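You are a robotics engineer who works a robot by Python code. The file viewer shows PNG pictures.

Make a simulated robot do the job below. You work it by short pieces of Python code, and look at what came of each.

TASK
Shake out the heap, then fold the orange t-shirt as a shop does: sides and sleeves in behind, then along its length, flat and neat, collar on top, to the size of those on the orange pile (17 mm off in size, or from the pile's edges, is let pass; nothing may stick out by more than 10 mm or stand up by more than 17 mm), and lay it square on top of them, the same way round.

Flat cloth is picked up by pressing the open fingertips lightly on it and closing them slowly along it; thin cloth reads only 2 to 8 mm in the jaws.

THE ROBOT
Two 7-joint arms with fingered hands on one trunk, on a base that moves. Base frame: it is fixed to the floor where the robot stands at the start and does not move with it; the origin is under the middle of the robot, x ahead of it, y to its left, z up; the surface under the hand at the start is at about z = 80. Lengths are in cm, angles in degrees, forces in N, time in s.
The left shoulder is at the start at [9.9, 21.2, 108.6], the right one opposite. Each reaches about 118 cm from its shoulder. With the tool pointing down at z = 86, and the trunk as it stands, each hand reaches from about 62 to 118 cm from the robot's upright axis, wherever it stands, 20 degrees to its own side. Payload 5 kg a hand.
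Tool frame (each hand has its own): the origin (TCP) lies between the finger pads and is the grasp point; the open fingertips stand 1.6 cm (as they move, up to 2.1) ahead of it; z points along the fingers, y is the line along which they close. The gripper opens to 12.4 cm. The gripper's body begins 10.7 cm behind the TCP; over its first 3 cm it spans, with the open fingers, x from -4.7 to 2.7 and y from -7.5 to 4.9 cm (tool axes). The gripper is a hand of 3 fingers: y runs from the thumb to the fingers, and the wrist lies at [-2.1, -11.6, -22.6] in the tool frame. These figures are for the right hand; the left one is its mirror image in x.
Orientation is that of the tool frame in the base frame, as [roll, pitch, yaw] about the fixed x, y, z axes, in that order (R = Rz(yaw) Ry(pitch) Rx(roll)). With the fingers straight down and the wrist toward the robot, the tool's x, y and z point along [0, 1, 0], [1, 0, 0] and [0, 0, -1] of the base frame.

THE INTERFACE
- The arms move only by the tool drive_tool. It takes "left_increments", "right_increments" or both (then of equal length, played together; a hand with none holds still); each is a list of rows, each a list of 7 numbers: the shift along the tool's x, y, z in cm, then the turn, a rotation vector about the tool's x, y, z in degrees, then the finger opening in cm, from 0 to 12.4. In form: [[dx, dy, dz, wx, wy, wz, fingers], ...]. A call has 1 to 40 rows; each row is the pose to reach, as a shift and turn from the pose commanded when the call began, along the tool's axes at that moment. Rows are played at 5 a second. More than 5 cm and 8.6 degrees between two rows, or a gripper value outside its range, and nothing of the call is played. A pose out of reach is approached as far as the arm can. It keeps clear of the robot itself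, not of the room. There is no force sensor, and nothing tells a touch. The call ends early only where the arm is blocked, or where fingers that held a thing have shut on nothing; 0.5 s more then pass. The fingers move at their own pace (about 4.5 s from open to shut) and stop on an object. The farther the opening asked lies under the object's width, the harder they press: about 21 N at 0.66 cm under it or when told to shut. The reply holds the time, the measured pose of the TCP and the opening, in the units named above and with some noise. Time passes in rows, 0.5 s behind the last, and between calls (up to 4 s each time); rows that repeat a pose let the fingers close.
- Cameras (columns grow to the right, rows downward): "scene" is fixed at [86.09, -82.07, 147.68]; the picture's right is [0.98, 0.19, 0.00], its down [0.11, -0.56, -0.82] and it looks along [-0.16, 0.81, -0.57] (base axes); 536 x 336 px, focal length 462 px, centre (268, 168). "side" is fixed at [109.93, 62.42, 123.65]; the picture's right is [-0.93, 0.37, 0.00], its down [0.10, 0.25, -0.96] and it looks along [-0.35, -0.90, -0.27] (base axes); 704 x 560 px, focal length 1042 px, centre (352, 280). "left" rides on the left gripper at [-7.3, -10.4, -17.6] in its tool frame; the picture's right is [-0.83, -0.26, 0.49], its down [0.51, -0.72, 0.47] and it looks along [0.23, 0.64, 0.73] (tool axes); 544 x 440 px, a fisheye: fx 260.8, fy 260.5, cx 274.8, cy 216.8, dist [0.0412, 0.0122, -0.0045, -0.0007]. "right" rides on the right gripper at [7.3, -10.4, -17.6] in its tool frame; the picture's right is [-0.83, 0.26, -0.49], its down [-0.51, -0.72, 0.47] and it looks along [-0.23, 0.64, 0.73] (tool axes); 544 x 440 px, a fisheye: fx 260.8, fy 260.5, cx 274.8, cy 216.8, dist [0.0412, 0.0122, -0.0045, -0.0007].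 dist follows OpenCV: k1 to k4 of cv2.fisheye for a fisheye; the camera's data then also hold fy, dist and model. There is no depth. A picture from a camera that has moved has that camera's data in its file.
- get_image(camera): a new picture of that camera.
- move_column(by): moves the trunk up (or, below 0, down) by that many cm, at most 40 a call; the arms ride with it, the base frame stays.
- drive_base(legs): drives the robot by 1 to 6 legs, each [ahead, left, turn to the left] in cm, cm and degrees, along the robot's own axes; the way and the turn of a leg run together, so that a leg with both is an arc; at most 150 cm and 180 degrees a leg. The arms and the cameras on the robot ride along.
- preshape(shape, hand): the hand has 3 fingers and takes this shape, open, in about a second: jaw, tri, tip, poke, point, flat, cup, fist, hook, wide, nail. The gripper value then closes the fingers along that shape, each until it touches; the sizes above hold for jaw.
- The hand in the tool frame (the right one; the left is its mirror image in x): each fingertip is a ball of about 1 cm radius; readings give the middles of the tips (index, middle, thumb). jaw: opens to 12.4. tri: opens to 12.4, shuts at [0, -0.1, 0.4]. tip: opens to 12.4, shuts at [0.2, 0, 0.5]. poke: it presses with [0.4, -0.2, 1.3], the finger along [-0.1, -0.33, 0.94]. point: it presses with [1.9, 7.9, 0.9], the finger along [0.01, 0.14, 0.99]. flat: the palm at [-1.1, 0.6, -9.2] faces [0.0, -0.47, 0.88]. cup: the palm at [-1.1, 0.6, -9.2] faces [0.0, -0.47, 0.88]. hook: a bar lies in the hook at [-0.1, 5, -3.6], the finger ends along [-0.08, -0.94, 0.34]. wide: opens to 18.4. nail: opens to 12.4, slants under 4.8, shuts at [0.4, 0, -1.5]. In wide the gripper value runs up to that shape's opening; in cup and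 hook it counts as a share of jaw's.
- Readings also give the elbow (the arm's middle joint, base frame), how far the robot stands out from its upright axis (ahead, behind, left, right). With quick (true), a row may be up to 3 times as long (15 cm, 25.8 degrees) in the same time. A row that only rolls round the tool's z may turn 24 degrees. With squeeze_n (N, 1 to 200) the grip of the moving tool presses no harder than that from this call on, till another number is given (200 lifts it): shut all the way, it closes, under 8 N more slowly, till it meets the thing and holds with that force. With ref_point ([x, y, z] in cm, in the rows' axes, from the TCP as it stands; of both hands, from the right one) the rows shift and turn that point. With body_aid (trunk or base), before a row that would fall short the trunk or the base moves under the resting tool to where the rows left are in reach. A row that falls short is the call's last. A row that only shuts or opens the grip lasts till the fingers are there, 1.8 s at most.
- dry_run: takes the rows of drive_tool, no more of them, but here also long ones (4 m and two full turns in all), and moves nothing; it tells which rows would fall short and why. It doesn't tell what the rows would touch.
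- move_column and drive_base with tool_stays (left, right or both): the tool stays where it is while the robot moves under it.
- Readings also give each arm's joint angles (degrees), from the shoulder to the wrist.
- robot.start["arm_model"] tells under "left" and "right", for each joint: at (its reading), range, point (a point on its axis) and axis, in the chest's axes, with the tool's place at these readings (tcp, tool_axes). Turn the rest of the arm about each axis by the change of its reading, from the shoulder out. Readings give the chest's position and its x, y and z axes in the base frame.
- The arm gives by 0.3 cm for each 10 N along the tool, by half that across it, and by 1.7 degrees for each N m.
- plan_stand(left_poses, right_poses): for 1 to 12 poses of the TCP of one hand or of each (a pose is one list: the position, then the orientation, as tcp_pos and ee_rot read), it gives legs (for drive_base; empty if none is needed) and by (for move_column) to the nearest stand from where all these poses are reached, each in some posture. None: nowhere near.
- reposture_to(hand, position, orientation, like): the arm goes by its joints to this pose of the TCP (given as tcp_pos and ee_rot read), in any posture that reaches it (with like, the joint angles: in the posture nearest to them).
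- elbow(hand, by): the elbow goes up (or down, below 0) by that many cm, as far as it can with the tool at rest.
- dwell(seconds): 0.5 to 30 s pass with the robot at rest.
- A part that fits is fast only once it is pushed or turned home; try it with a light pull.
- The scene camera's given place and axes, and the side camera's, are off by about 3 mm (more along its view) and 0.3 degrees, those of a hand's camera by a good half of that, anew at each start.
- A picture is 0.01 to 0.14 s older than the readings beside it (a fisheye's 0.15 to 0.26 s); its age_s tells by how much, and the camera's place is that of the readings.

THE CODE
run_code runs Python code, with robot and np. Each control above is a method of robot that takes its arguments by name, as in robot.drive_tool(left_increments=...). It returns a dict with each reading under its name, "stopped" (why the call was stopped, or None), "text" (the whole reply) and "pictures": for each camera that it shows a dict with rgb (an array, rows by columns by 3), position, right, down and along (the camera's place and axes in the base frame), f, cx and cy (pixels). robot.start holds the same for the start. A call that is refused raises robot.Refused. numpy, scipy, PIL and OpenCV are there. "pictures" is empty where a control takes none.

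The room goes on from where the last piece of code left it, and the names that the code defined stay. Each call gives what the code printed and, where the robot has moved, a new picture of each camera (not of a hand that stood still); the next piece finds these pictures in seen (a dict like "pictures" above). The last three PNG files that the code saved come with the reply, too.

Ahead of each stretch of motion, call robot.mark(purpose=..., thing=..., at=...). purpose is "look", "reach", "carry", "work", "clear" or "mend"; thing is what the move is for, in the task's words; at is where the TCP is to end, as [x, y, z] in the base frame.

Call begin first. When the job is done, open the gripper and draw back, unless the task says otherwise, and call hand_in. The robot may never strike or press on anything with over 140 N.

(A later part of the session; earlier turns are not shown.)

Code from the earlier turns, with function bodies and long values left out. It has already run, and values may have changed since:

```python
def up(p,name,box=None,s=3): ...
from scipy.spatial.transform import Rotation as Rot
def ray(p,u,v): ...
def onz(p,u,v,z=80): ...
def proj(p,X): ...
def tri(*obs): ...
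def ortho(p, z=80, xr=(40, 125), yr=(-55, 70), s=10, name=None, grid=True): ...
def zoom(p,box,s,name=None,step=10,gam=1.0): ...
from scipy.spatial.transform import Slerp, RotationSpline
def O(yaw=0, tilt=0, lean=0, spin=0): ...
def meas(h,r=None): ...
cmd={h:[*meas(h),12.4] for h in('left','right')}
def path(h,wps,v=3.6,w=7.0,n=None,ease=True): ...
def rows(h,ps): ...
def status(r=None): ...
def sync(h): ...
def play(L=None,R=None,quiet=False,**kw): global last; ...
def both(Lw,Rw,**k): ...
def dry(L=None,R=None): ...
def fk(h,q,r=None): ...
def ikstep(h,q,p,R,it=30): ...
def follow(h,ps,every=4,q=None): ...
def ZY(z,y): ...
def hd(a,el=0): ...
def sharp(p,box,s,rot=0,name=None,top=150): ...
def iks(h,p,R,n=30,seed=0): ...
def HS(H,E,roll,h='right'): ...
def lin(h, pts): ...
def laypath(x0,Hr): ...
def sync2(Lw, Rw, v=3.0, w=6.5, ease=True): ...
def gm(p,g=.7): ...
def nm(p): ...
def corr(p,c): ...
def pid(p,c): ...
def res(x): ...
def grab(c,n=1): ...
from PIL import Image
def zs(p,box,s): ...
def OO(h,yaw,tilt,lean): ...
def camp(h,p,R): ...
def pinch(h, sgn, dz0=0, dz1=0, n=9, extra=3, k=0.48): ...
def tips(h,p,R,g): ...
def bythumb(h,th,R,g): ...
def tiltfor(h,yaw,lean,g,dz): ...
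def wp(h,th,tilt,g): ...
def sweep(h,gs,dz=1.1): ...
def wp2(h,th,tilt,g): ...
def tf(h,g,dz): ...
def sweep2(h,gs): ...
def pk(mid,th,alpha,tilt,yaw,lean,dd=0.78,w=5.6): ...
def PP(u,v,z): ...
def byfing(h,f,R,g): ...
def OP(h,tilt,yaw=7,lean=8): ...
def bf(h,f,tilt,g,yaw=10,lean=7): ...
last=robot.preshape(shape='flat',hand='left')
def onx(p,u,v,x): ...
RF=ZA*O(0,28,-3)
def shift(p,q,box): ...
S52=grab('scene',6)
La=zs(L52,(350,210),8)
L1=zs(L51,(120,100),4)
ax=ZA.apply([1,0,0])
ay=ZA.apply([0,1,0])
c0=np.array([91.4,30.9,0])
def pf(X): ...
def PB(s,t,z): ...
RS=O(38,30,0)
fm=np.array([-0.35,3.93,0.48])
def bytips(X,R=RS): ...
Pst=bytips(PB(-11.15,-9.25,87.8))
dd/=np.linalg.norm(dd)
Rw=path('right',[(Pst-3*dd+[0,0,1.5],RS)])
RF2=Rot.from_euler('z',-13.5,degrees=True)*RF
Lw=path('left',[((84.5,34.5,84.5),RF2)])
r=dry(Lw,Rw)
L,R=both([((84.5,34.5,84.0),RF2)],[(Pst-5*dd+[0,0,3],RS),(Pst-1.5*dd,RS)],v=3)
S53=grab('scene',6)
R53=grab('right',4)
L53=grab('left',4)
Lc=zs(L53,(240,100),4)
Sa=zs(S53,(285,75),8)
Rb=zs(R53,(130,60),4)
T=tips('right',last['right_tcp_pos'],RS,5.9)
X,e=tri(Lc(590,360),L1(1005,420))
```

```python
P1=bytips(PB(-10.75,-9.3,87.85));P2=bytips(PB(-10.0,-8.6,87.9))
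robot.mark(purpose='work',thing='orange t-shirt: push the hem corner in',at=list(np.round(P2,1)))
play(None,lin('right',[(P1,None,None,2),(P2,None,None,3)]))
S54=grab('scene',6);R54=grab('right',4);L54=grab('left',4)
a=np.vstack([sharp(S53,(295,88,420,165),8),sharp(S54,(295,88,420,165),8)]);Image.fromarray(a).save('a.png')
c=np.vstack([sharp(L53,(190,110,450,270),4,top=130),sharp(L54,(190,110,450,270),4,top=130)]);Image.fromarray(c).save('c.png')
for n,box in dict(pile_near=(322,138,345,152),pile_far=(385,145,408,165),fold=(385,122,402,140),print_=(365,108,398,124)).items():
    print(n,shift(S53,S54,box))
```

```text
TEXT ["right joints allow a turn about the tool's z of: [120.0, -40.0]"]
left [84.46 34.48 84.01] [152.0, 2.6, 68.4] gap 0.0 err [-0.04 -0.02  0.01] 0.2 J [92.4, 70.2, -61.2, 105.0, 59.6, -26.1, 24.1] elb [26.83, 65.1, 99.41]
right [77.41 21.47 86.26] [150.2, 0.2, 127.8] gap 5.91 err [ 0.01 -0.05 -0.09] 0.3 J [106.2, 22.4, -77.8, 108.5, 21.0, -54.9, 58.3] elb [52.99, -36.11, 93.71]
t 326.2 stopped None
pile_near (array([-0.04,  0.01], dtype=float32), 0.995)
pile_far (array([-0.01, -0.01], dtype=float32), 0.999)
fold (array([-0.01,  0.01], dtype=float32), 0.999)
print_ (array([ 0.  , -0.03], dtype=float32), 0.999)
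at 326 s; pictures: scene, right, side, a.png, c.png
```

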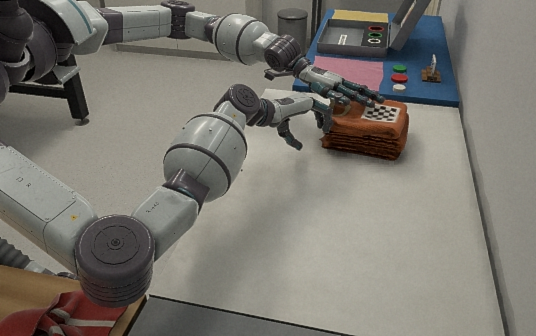

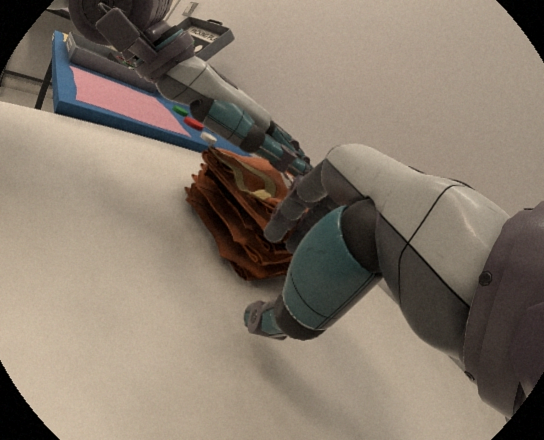

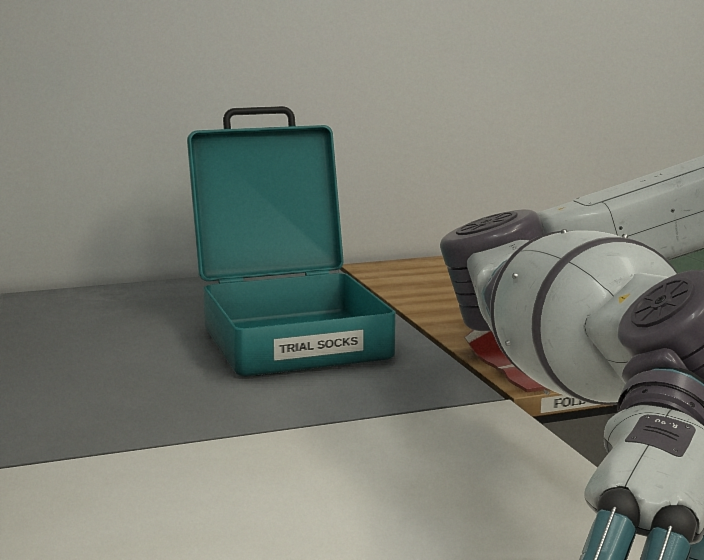

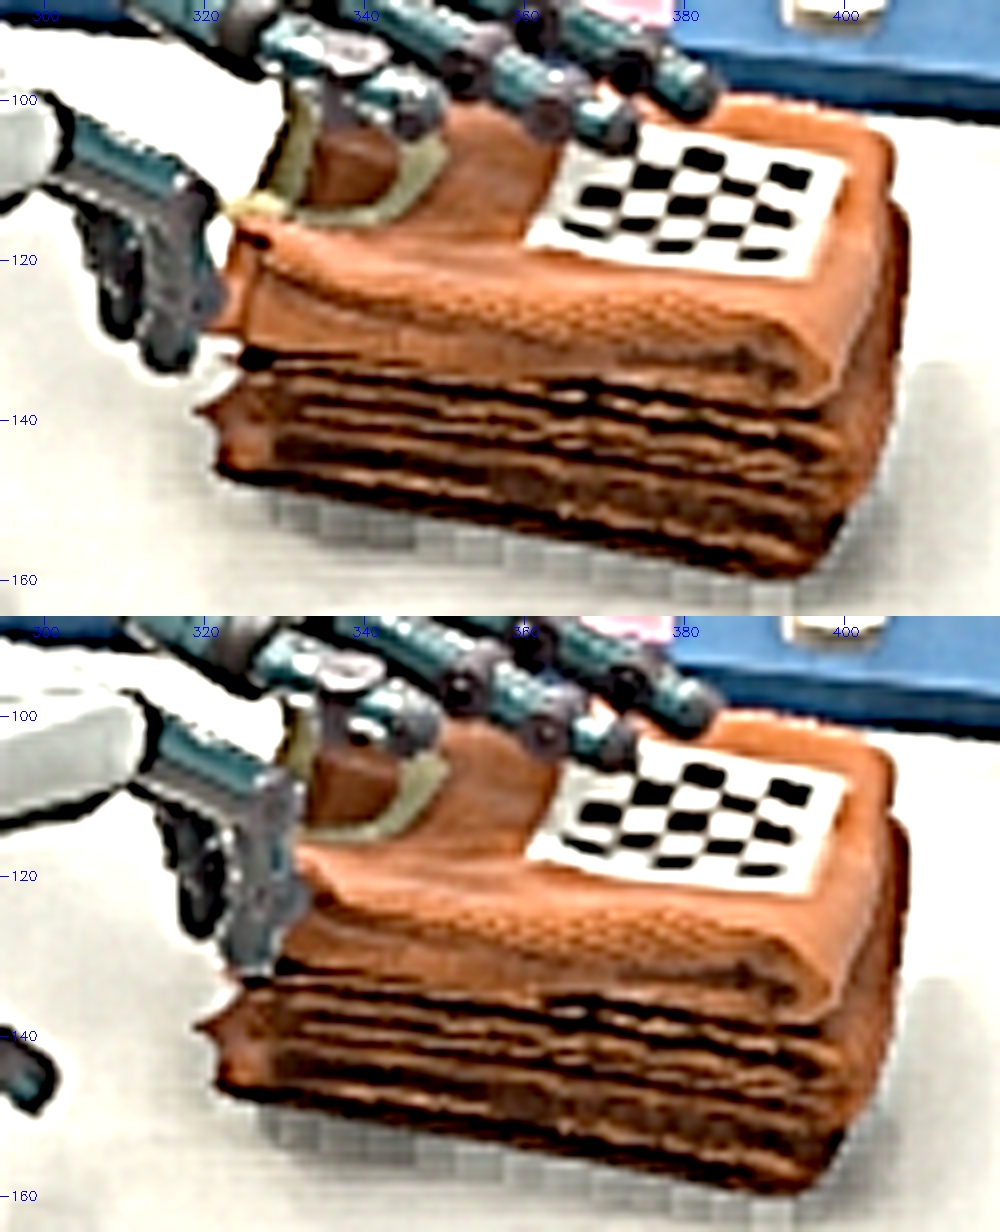

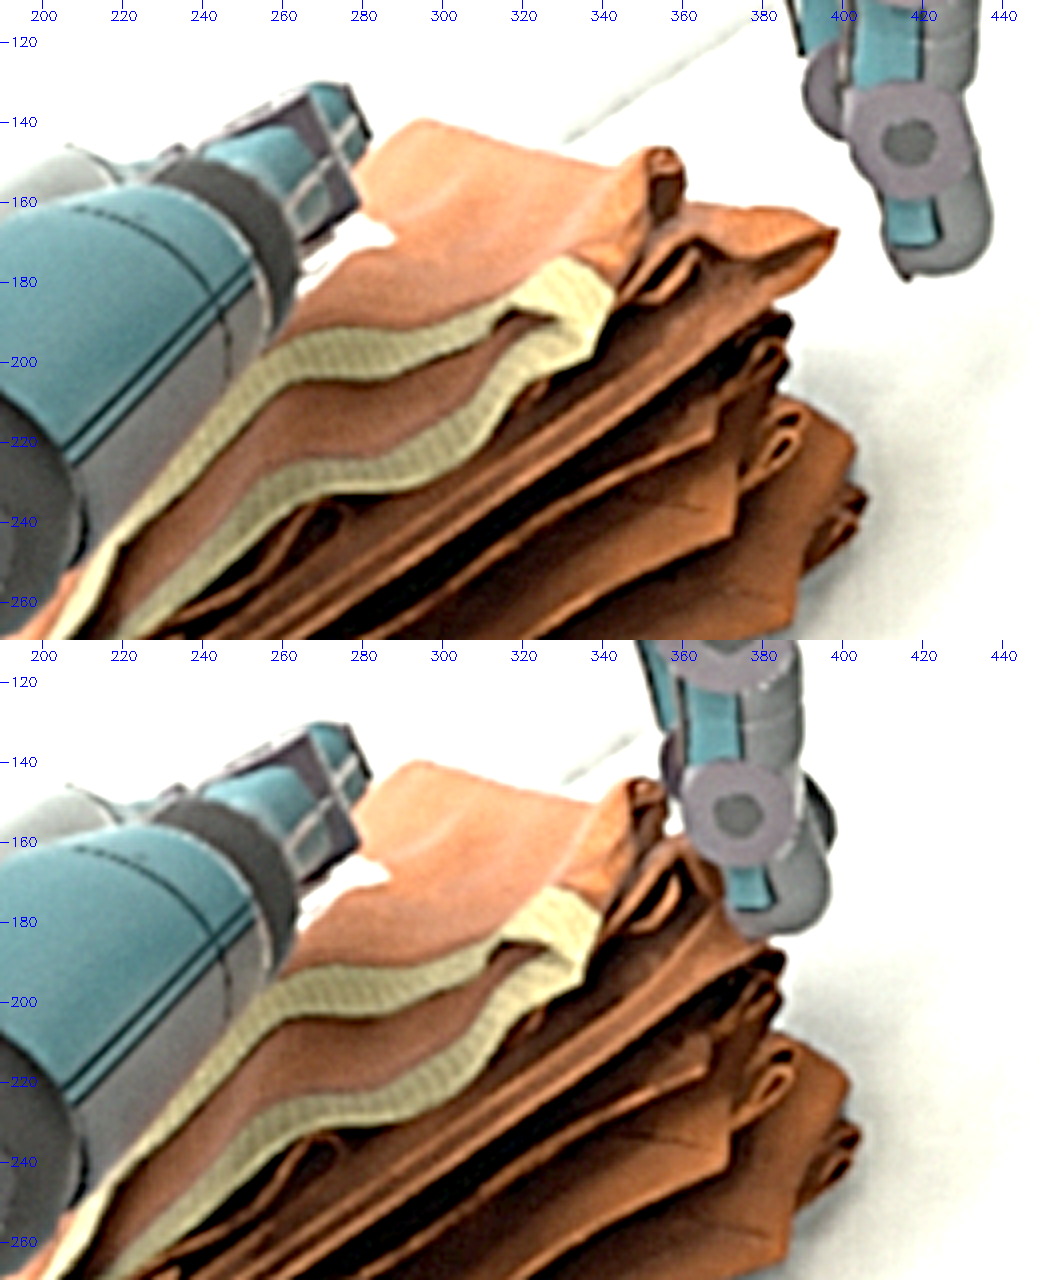

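```python
piv=PB(10.5,0,0)
Pq=np.array([84.5,34.5,80.45])
def swing(a,ds=0,z=None):
    Z=Rot.from_euler('z',a,degrees=True);p=piv+Z.apply(Pq-piv)+ds*ax
    if z is not None:p[2]=z
    return p,Z*RF2
robot.mark(purpose='work',thing='orange t-shirt: square the top half over the lower',at=list(np.round(swing(3.5,.1)[0],1)))
play(lin('left',[((84.5,34.5,81.5),None,None,2),(Pq,None,None,2)]))
S55=grab('scene',6);L55=grab('left',4)
c=sharp(L55,(150,100,450,370),4,top=130,name='c.png')
a=sharp(S55,(295,80,420,165),8,name='a.png')
```

```text
TEXT ["left joints allow a turn about the tool's z of: [0.0, -160.0]"]
left [84.42 34.47 80.62] [151.7, 2.6, 68.4] gap 0.0 err [-0.08 -0.03  0.17] 0.3 J [89.0, 69.4, -60.9, 103.9, 55.9, -23.1, 25.7] elb [26.7, 64.9, 98.01]
right [77.37 21.47 86.3 ] [150.1, 0.2, 127.8] gap 5.91 err [-0.03 -0.05 -0.05] 0.3 J [106.2, 22.4, -77.8, 108.5, 21.0, -54.9, 58.3] elb [52.99, -36.11, 93.71]
t 327.5 stopped None
at 328 s; pictures: scene, left, side, c.png, a.png
```

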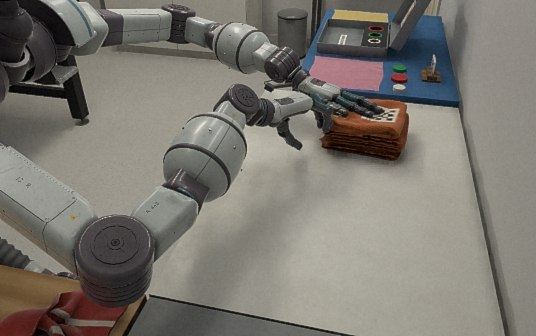

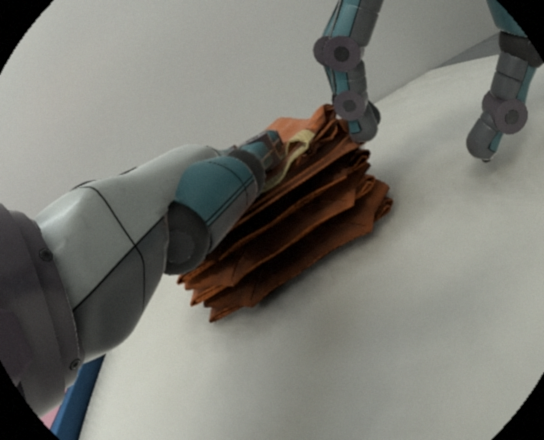

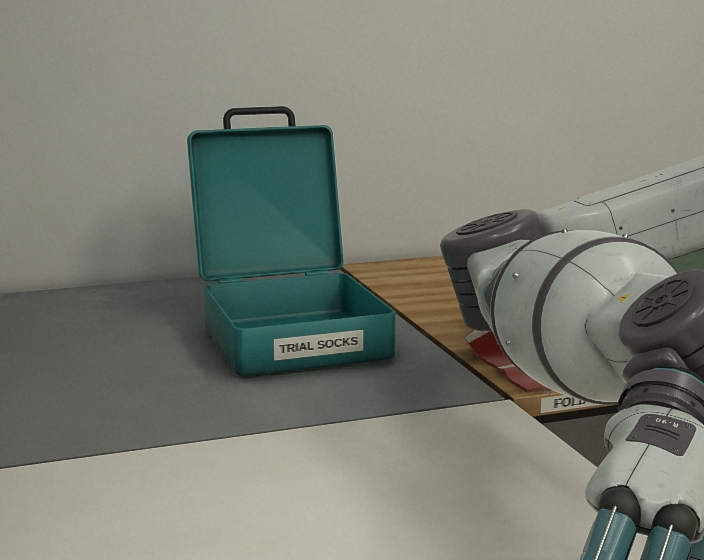

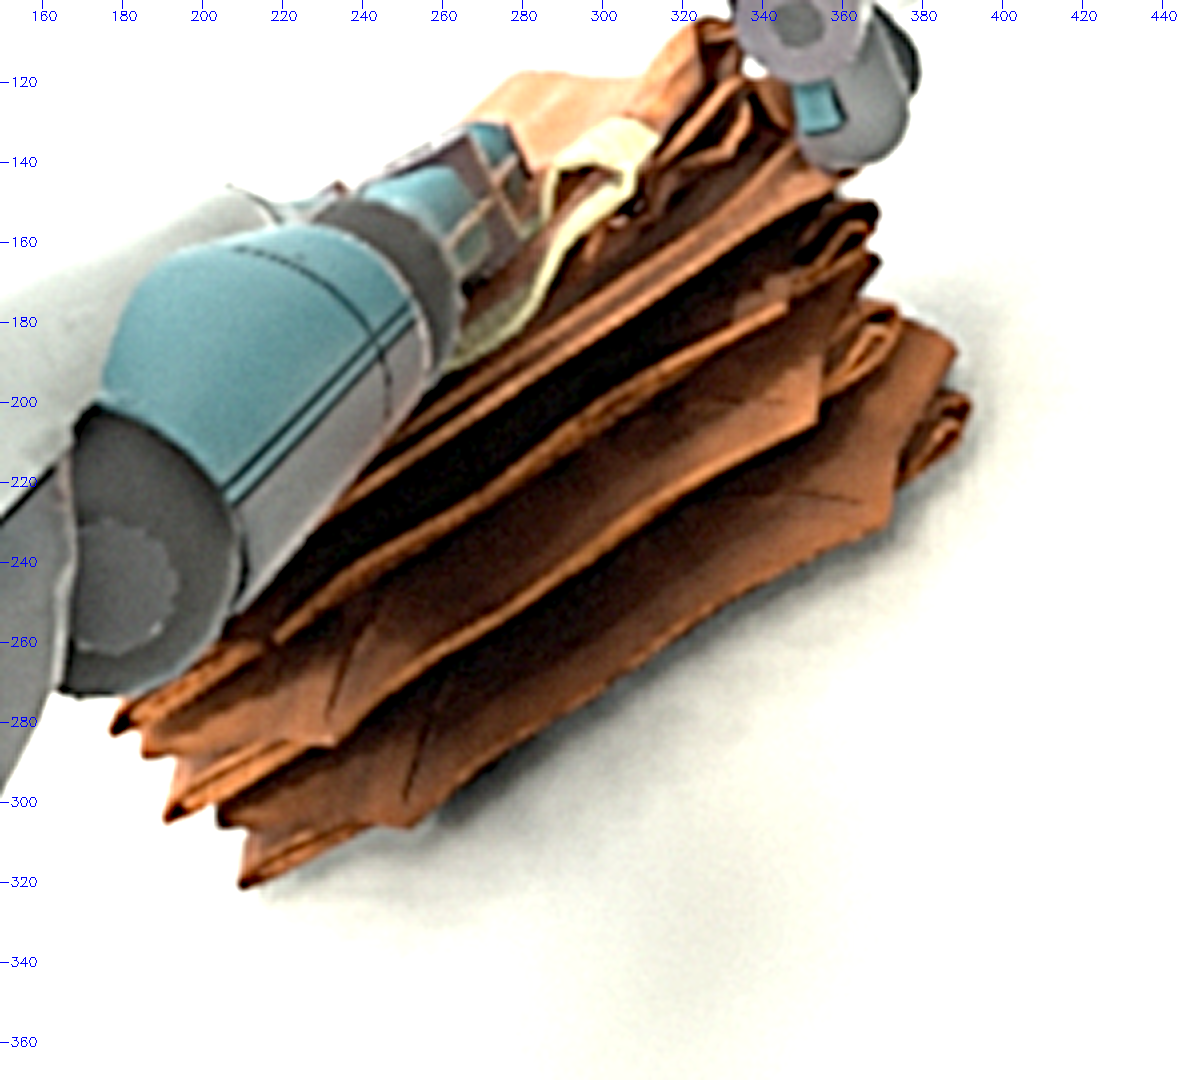

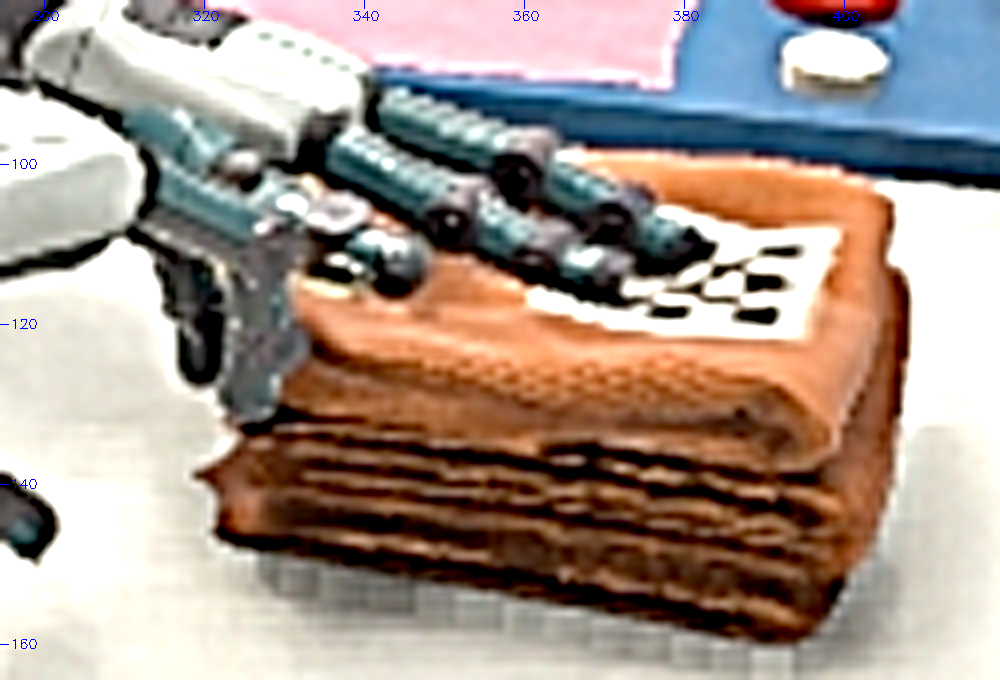

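```python
p,r=swing(4.0,0.1,80.5)
play(lin('left',[(p,r,None,4)]))
S56=grab('scene',6);L56=grab('left',4);R56=grab('right',4)
c=sharp(L56,(150,80,450,350),4,top=130,name='c.png')
a=np.vstack([sharp(S55,(295,88,420,165),8),sharp(S56,(295,88,420,165),8)]);Image.fromarray(a).save('a.png')
b=np.vstack([sharp(R54,(170,120,330,290),4,top=130),sharp(R56,(170,120,330,290),4,top=130)]);Image.fromarray(b).save('b.png')
for n,box in dict(pile_near=(316,137,345,152),pile_far=(385,145,408,165),fold=(385,122,402,140),print_=(365,116,398,124)).items():
    print(n,shift(S55,S56,box))
```

```text
TEXT ["left joints allow a turn about the tool's z of: [10.0, -150.0]"]
left [84.28 33.26 80.58] [151.9, 2.6, 72.9] gap 0.0 err [-0.03 -0.01  0.08] 0.3 J [84.9, 67.7, -56.0, 106.8, 42.9, -28.9, 38.4] elb [26.91, 64.31, 96.3]
right [77.37 21.47 86.3 ] [150.1, 0.2, 127.8] gap 5.91 err [-0.03 -0.05 -0.05] 0.3 J [106.2, 22.4, -77.8, 108.6, 21.0, -54.9, 58.3] elb [52.99, -36.11, 93.71]
t 329.6 stopped None
pile_near (array([-0.02, -0.04], dtype=float32), 0.998)
pile_far (array([-0.01, -0.  ], dtype=float32), 1.0)
fold (array([0.19, 0.41], dtype=float32), 0.981)
print_ (array([0.34, 0.11], dtype=float32), 0.797)
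at 330 s; pictures: scene, left, side, c.png, a.png, b.png
```

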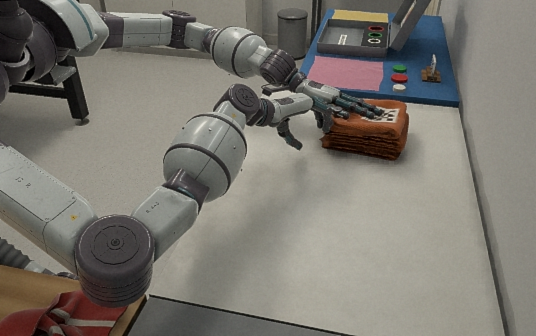

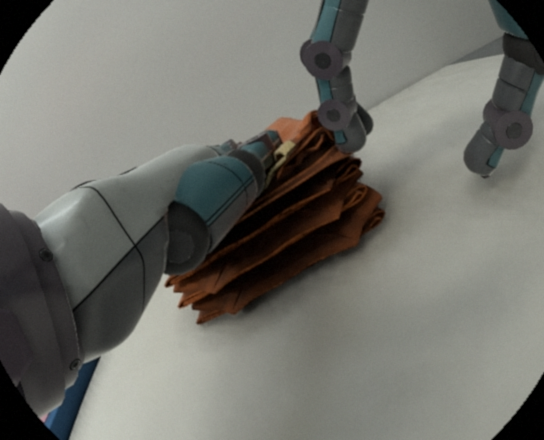

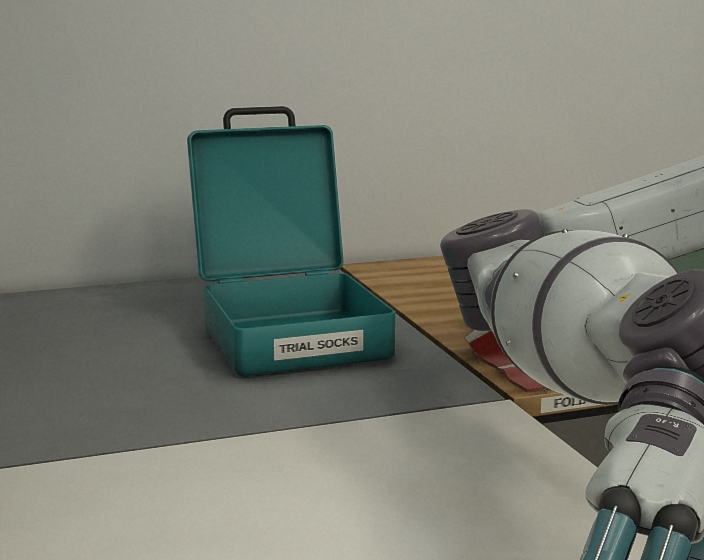

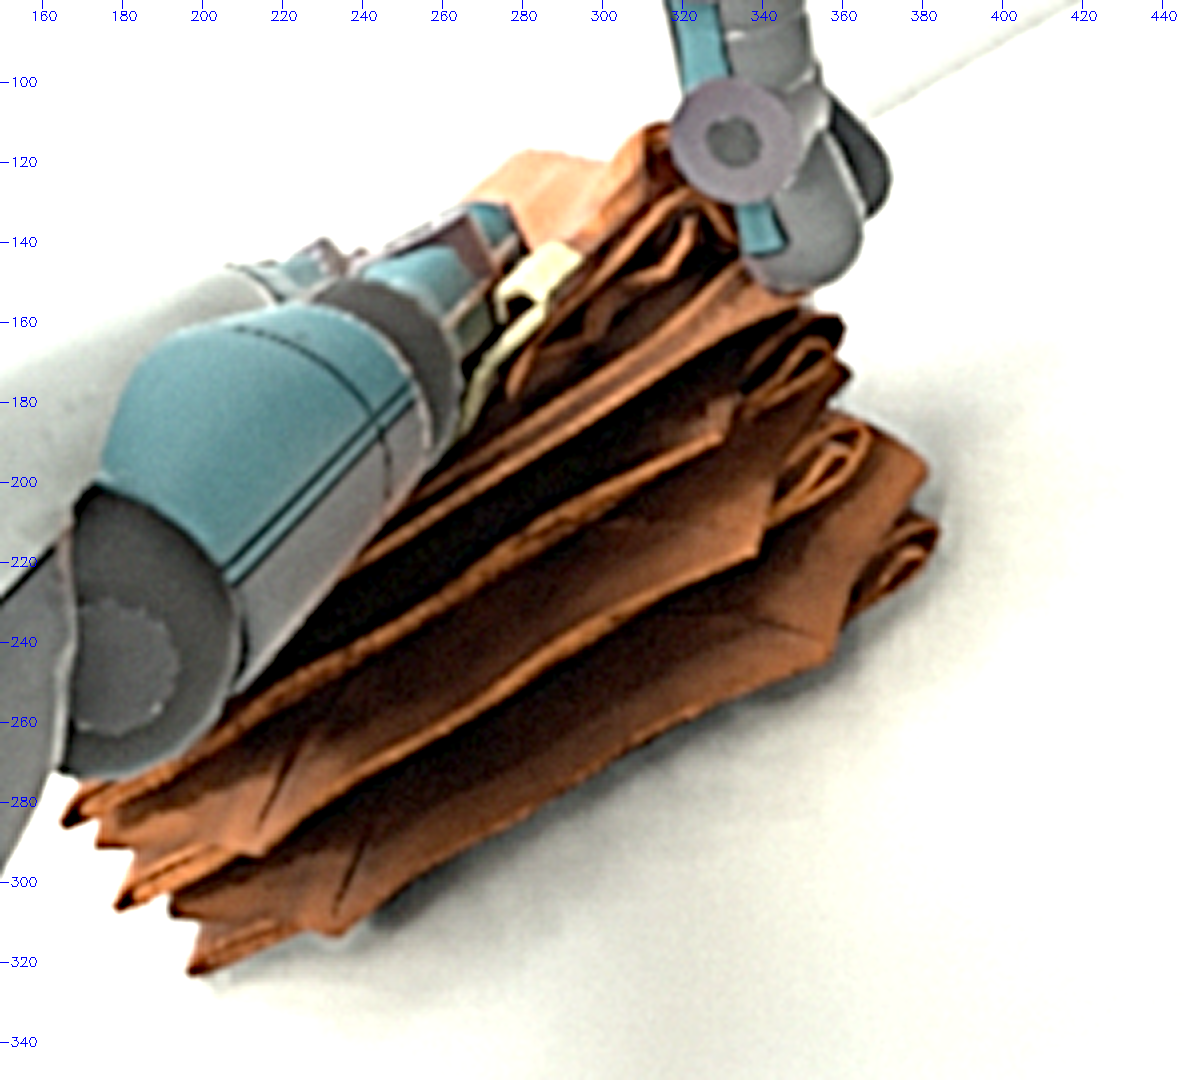

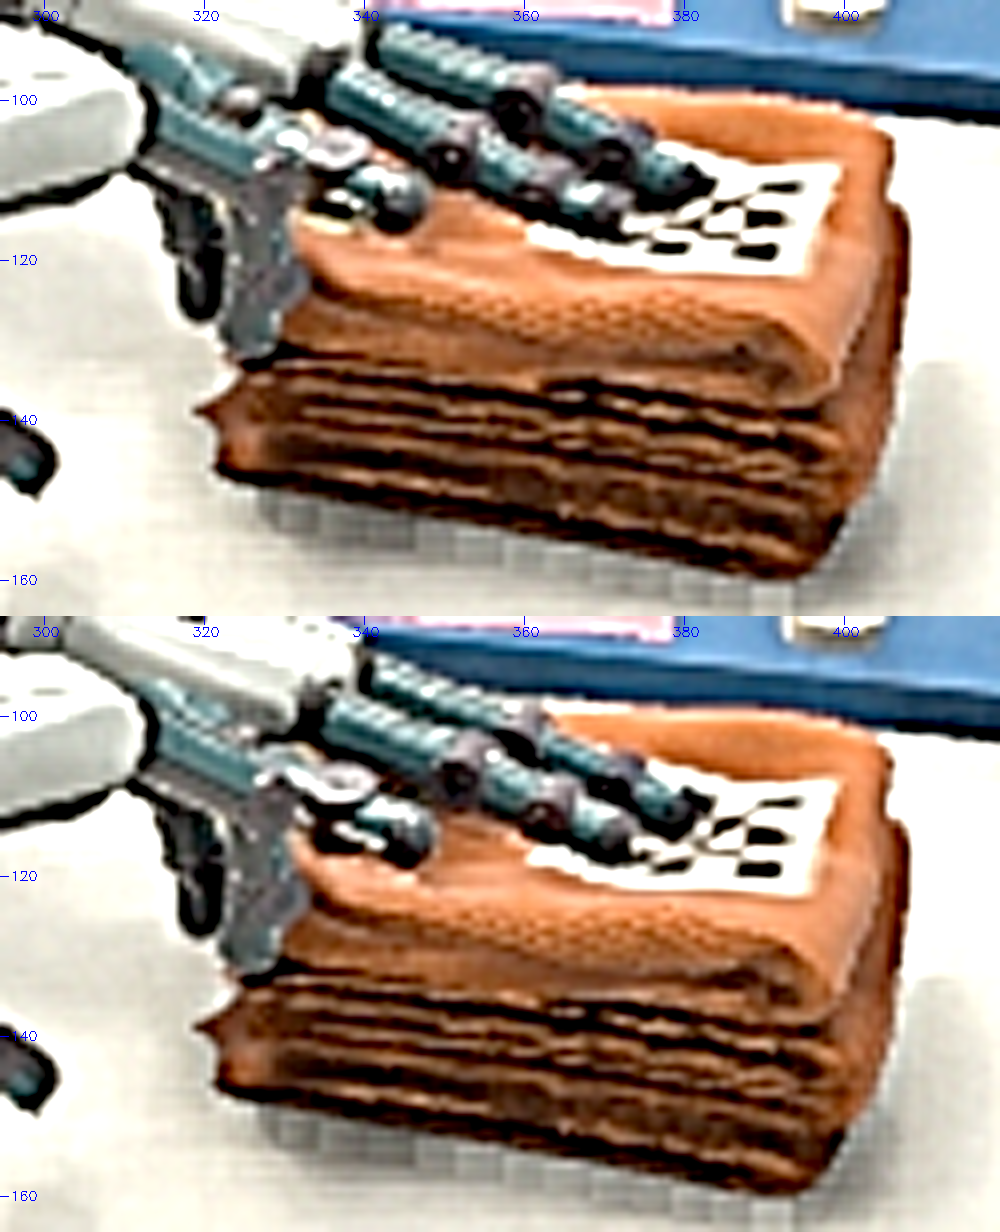

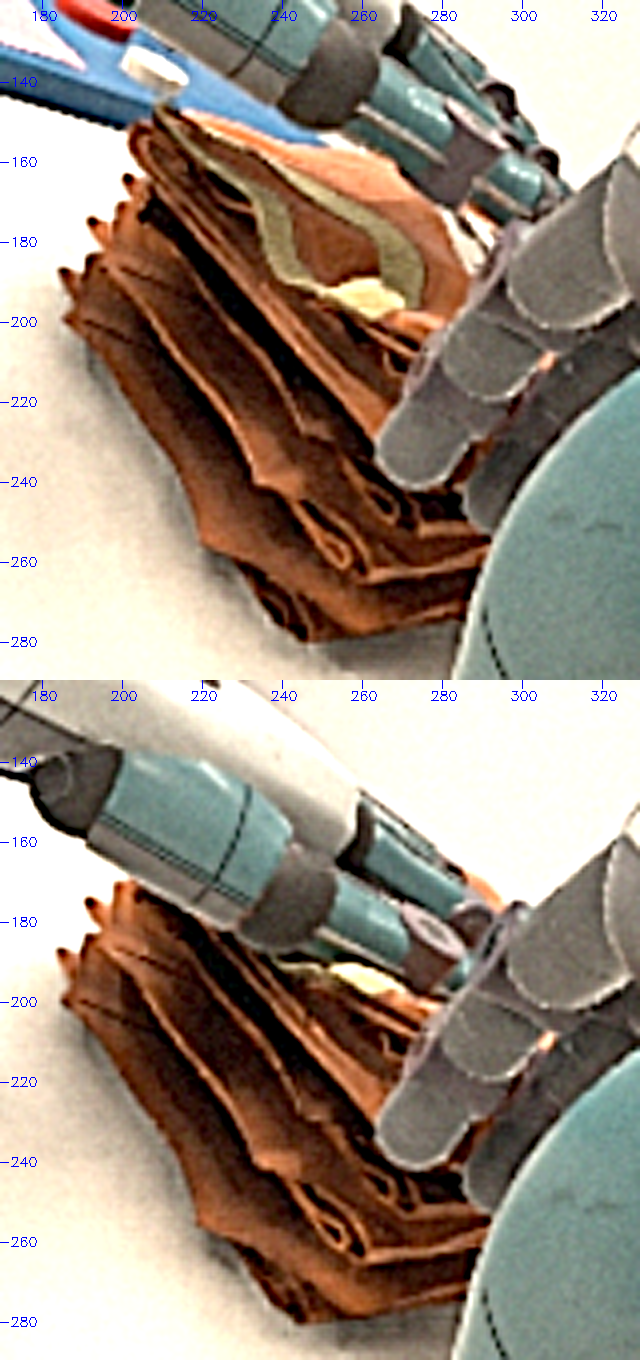

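```python
P3=bytips(PB(-10.9,-9.4,88.8));P4=bytips(PB(-10.4,-8.4,92.2))
robot.mark(purpose='reach',thing='orange t-shirt: right shoulder',at=list(np.round(P4,1)))
play(None,path('right',[(P3,),(P4,)],v=2))
S57=grab('scene',6);L57=grab('left',4);R57=grab('right',4)
c=sharp(L57,(250,70,410,230),7,top=130,name='c.png')
a=np.vstack([sharp(S52,(295,88,420,165),8),sharp(S57,(295,88,420,165),8)]);Image.fromarray(a).save('a.png')
b=sharp(R57,(170,150,330,320),6,top=130,name='b.png')
```

```text
TEXT ["right joints allow a turn about the tool's z of: [80.0, -40.0]"]
left [84.26 33.28 80.53] [151.9, 2.6, 72.8] gap 0.0 err [-0.05  0.01  0.03] 0.2 J [84.9, 67.8, -56.1, 106.8, 43.1, -28.8, 38.2] elb [26.91, 64.31, 96.3]
right [76.97 21.81 90.61] [150.2, 0.2, 127.9] gap 5.91 err [-0.06  0.05 -0.04] 0.3 J [110.0, 22.1, -77.0, 109.6, 25.0, -57.3, 58.1] elb [54.01, -35.9, 96.61]
t 330.9 stopped None
at 331 s; pictures: scene, right, side, c.png, a.png, b.png
```

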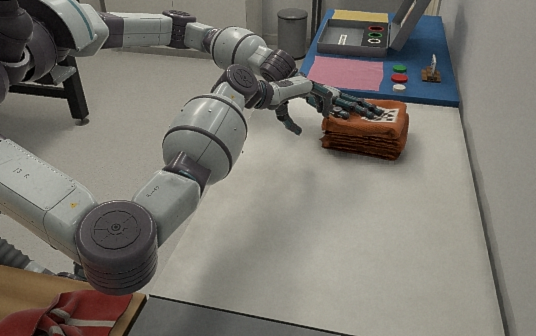

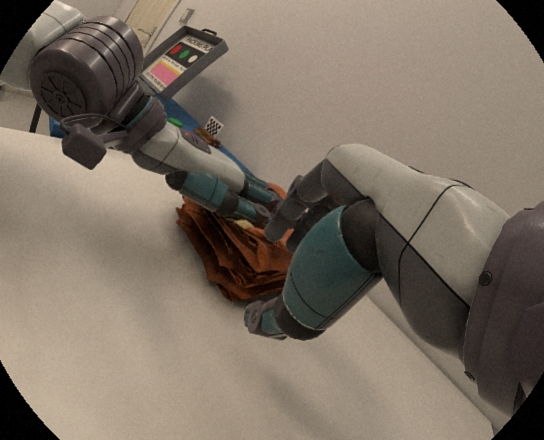

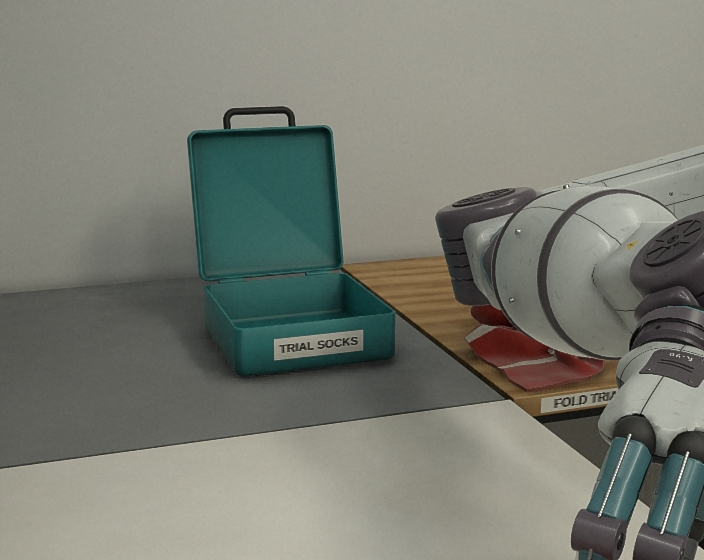

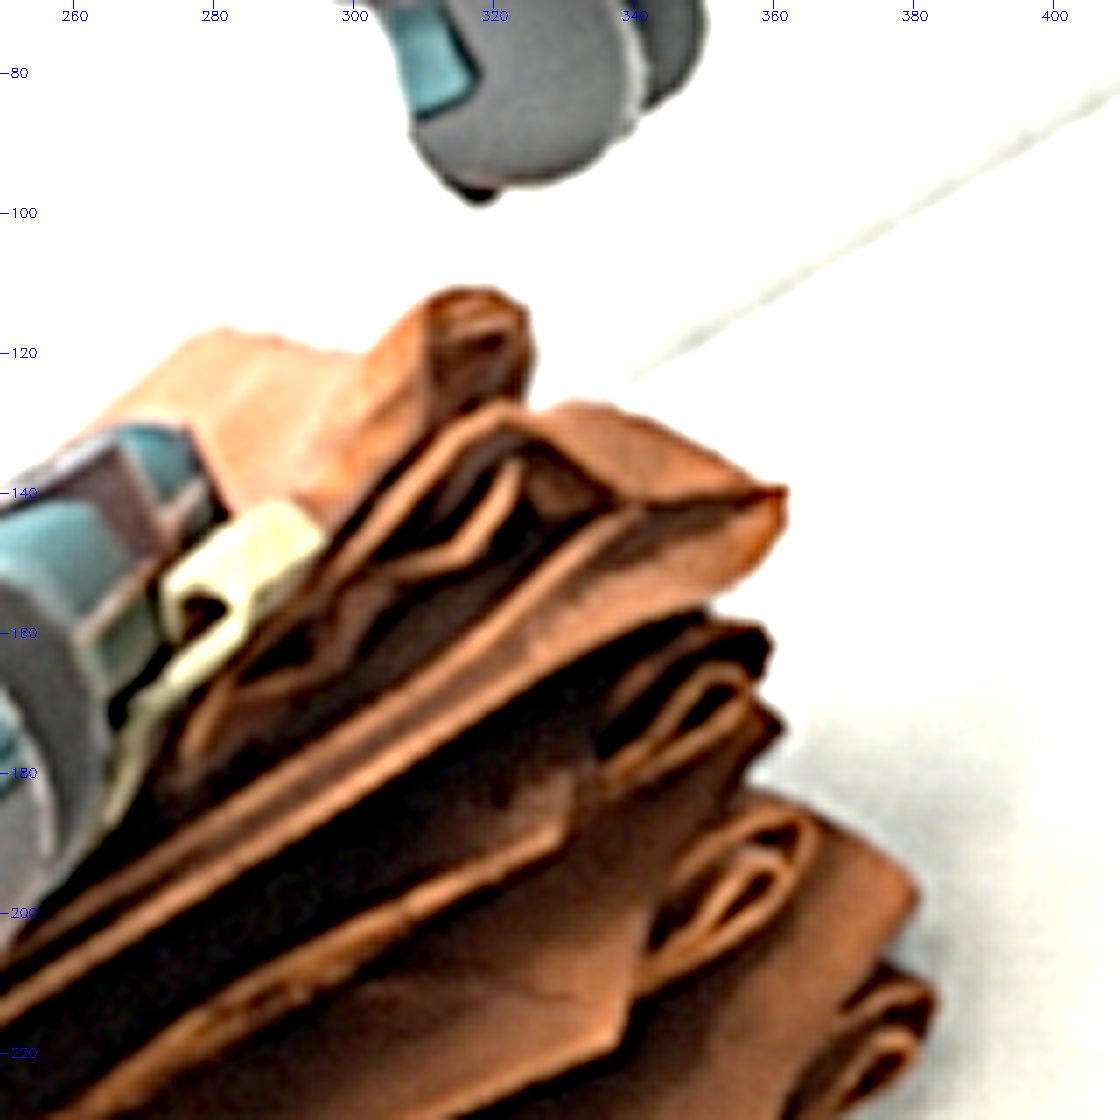

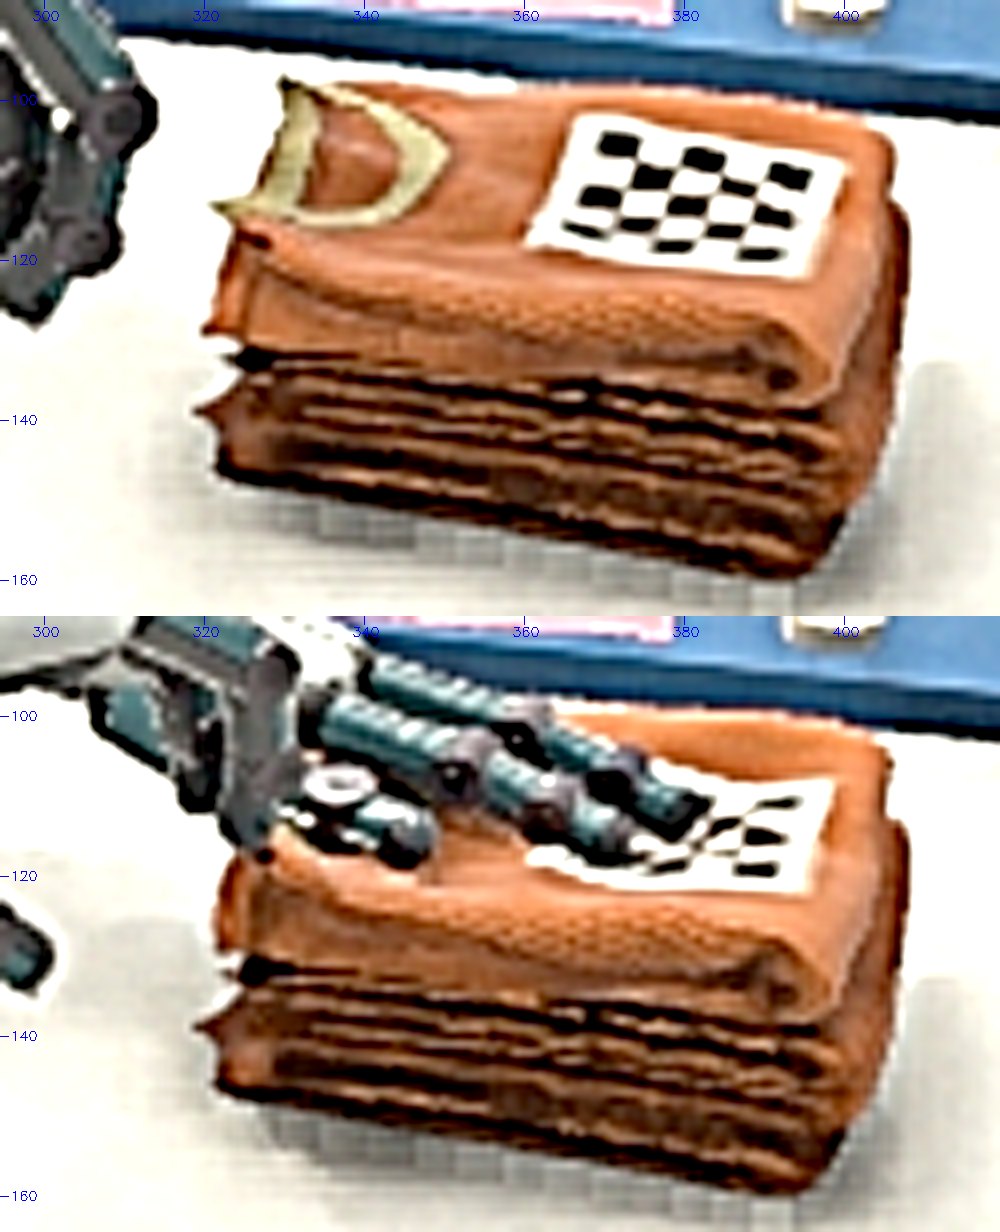

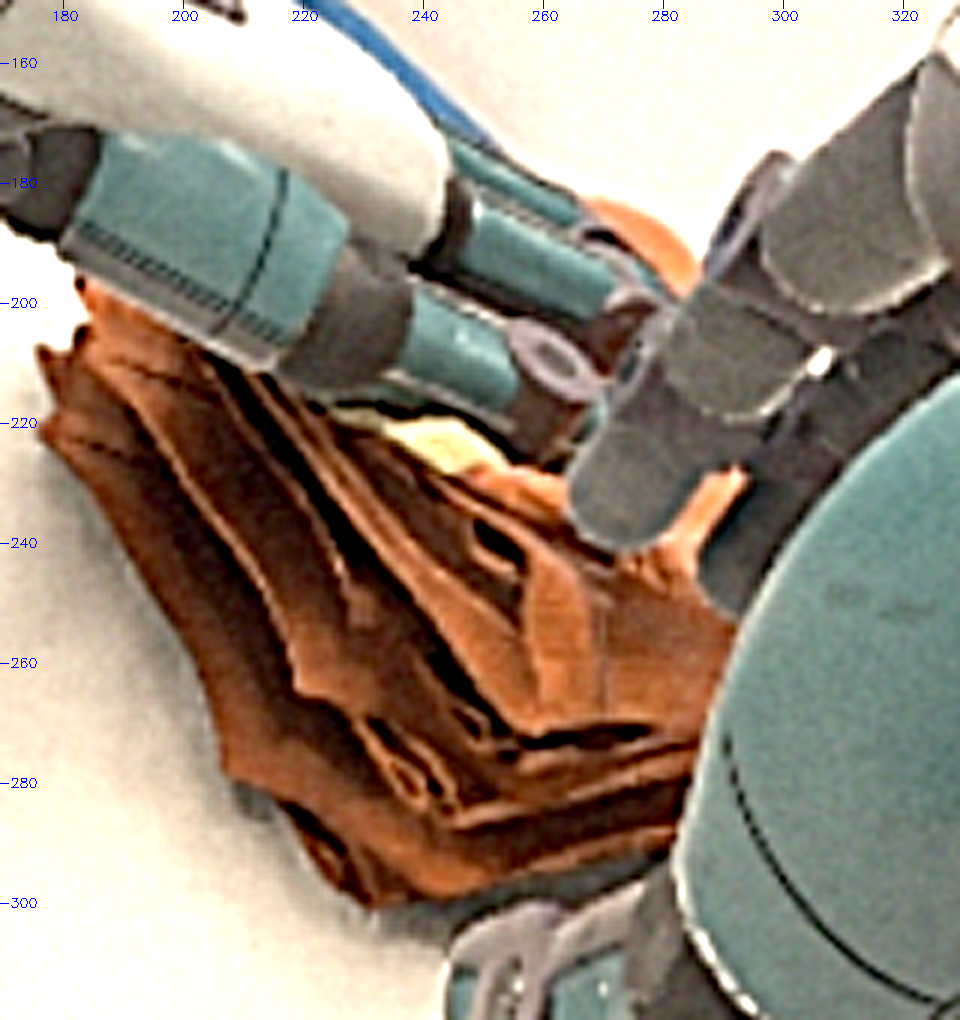

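```python
Lc=zs(L57,(250,70),7);Sa=zs(S57,(295,88),8);Rb=zs(R57,(170,150),6)
for k,o in {'hemR':[Lc(785,490),Rb(540,725),Sa(218,945-616)],'shoulder top':[Lc(475,288),Rb(640,560)],'flap bump':[Lc(505,405),Rb(530,540)],'collarR':[Lc(325,540),Rb(460,470)],'pile2 tipR':[Lc(618,1042),Rb(298,692)]}.items():
    X,e=tri(*o);print(k,pf(X),e)
def ons(o,s):
    p,u,v=o;a,d=ray(p,u,v);k=(s-(a-c0)@ax)/(d@ax);return pf(a+k*d)
for o in [(430,300),(475,288),(532,340),(525,400),(365,355),(330,490)]: print(o,ons(Lc(*o),-9.0),ons(Lc(*o),-8.0))
print([pf(t) for t in tips('right',last['right_tcp_pos'],RS,5.9)])
RL=cmd['left'][1];print([pf(np.array(last['left_tcp_pos'])+RL.apply(t)) for t in last['left_fingertips']])
```

```text
hemR [-10.46  -8.33  87.16] [0.29, 0.37, 0.13]
shoulder top [-9.16 -7.15 90.04] [0.25, 0.25]
flap bump [-10.93  -6.23  89.42] [0.43, 0.43]
collarR [-10.94  -4.31  89.25] [0.45, 0.45]
pile2 tipR [-11.45  -4.37  84.05] [0.33, 0.33]
(430, 300) [-9.   -6.87 89.91] [-8.   -7.17 89.82]
(475, 288) [-9.   -7.32 89.8 ] [-8.   -7.64 89.69]
(532, 340) [-9.   -7.56 89.09] [-8.   -7.9  88.95]
(525, 400) [-9.   -7.21 88.63] [-8.   -7.53 88.46]
(365, 355) [-9.   -6.06 89.78] [-8.   -6.31 89.68]
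(330, 490) [-9.   -5.12 88.86] [-8.   -5.31 88.7 ]
[array([-11.34,  -7.51,  92.15]), array([-9.54, -9.28, 92.18]), array([-15.68, -12.99,  88.26])]
[array([ 1.36, -1.45, 88.84]), array([ 3.3 ,  1.41, 88.72]), array([-4.98, -3.68, 89.1 ])]
at 331 s; pictures: none, as the robot has not moved
```

```python
RS2=O(74,30,0)
Q0=bytips(PB(-7.3,-5.3,92.0),RS2);Q1=bytips(PB(-7.3,-5.3,89.6),RS2)
PL=np.array([87.4,37.2,80.3])
Lw=lin('left',[((84.4,33.5,82.2),None,None,1),((85,34.6,83.8),None,None,1),((86.6,36.6,83.8),RF,None,2),(PL+[0,0,2],None,None,1),(PL+[0,0,.6],None,None,1),(PL,None,None,2)])
Rw=lin('right',[(None,None,None,2)])
p0=cmd['right'][0];T0=p0+RS.apply(fm);T1=PB(-7.3,-5.3,92.0)
sl=Slerp([0,1],Rot.concatenate([RS,RS2]))
for s in (.1,.28,.5,.72,.9,1):
    r=sl(s);Rw.append((bytips(T0+(T1-T0)*s+[0,0,.6*np.sin(np.pi*s)],r),r,6.0))
r=dry(Lw,Rw)
if 'every row is in reach' in r['text']:
    robot.mark(purpose='work',thing='orange t-shirt: press the left side flat, reach the right shoulder',at=list(PL))
    play(Lw,Rw)
    S58=grab('scene',6);L58=grab('left',4);R58=grab('right',4)
    c=sharp(L58,(250,50,500,300),4,top=130,name='c.png')
    a=sharp(S58,(295,75,420,165),8,name='a.png')
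    b=sharp(R58,(150,150,350,340),5,top=130,name='b.png')
```

```text
every row is in reach
left fingertips at the last pose, as now bent (base frame): [[96.2, 34.6, 88.6], [98.0, 37.6, 88.5], [90.0, 32.1, 88.9]]
right fingertips at the last pose, as now bent (base frame): [[82.3, 26.8, 91.9], [84.7, 26.2, 92.0], [81.2, 19.8, 88.1]]
TEXT ["left joints allow a turn about the tool's z of: [20.0, -150.0]", "right joints allow a turn about the tool's z of: [0.0, -150.0]"]
left [87.28 37.1  80.47] [151.7, 2.5, 81.9] gap 0.0 err [-0.12 -0.1   0.17] 0.4 J [84.1, 65.7, -53.8, 103.5, 33.7, -33.8, 47.8] elb [27.91, 63.6, 95.2]
right [82.13 23.04 90.4 ] [149.7, 0.1, 164.2] gap 5.91 err [-0.08 -0.01 -0.05] 0.4 J [118.3, 22.1, -84.1, 85.6, 105.2, -27.3, -24.8] elb [55.2, -35.81, 102.69]
t 333.1 stopped None
at 333 s; pictures: scene, right, left, side, c.png, a.png, b.png
```

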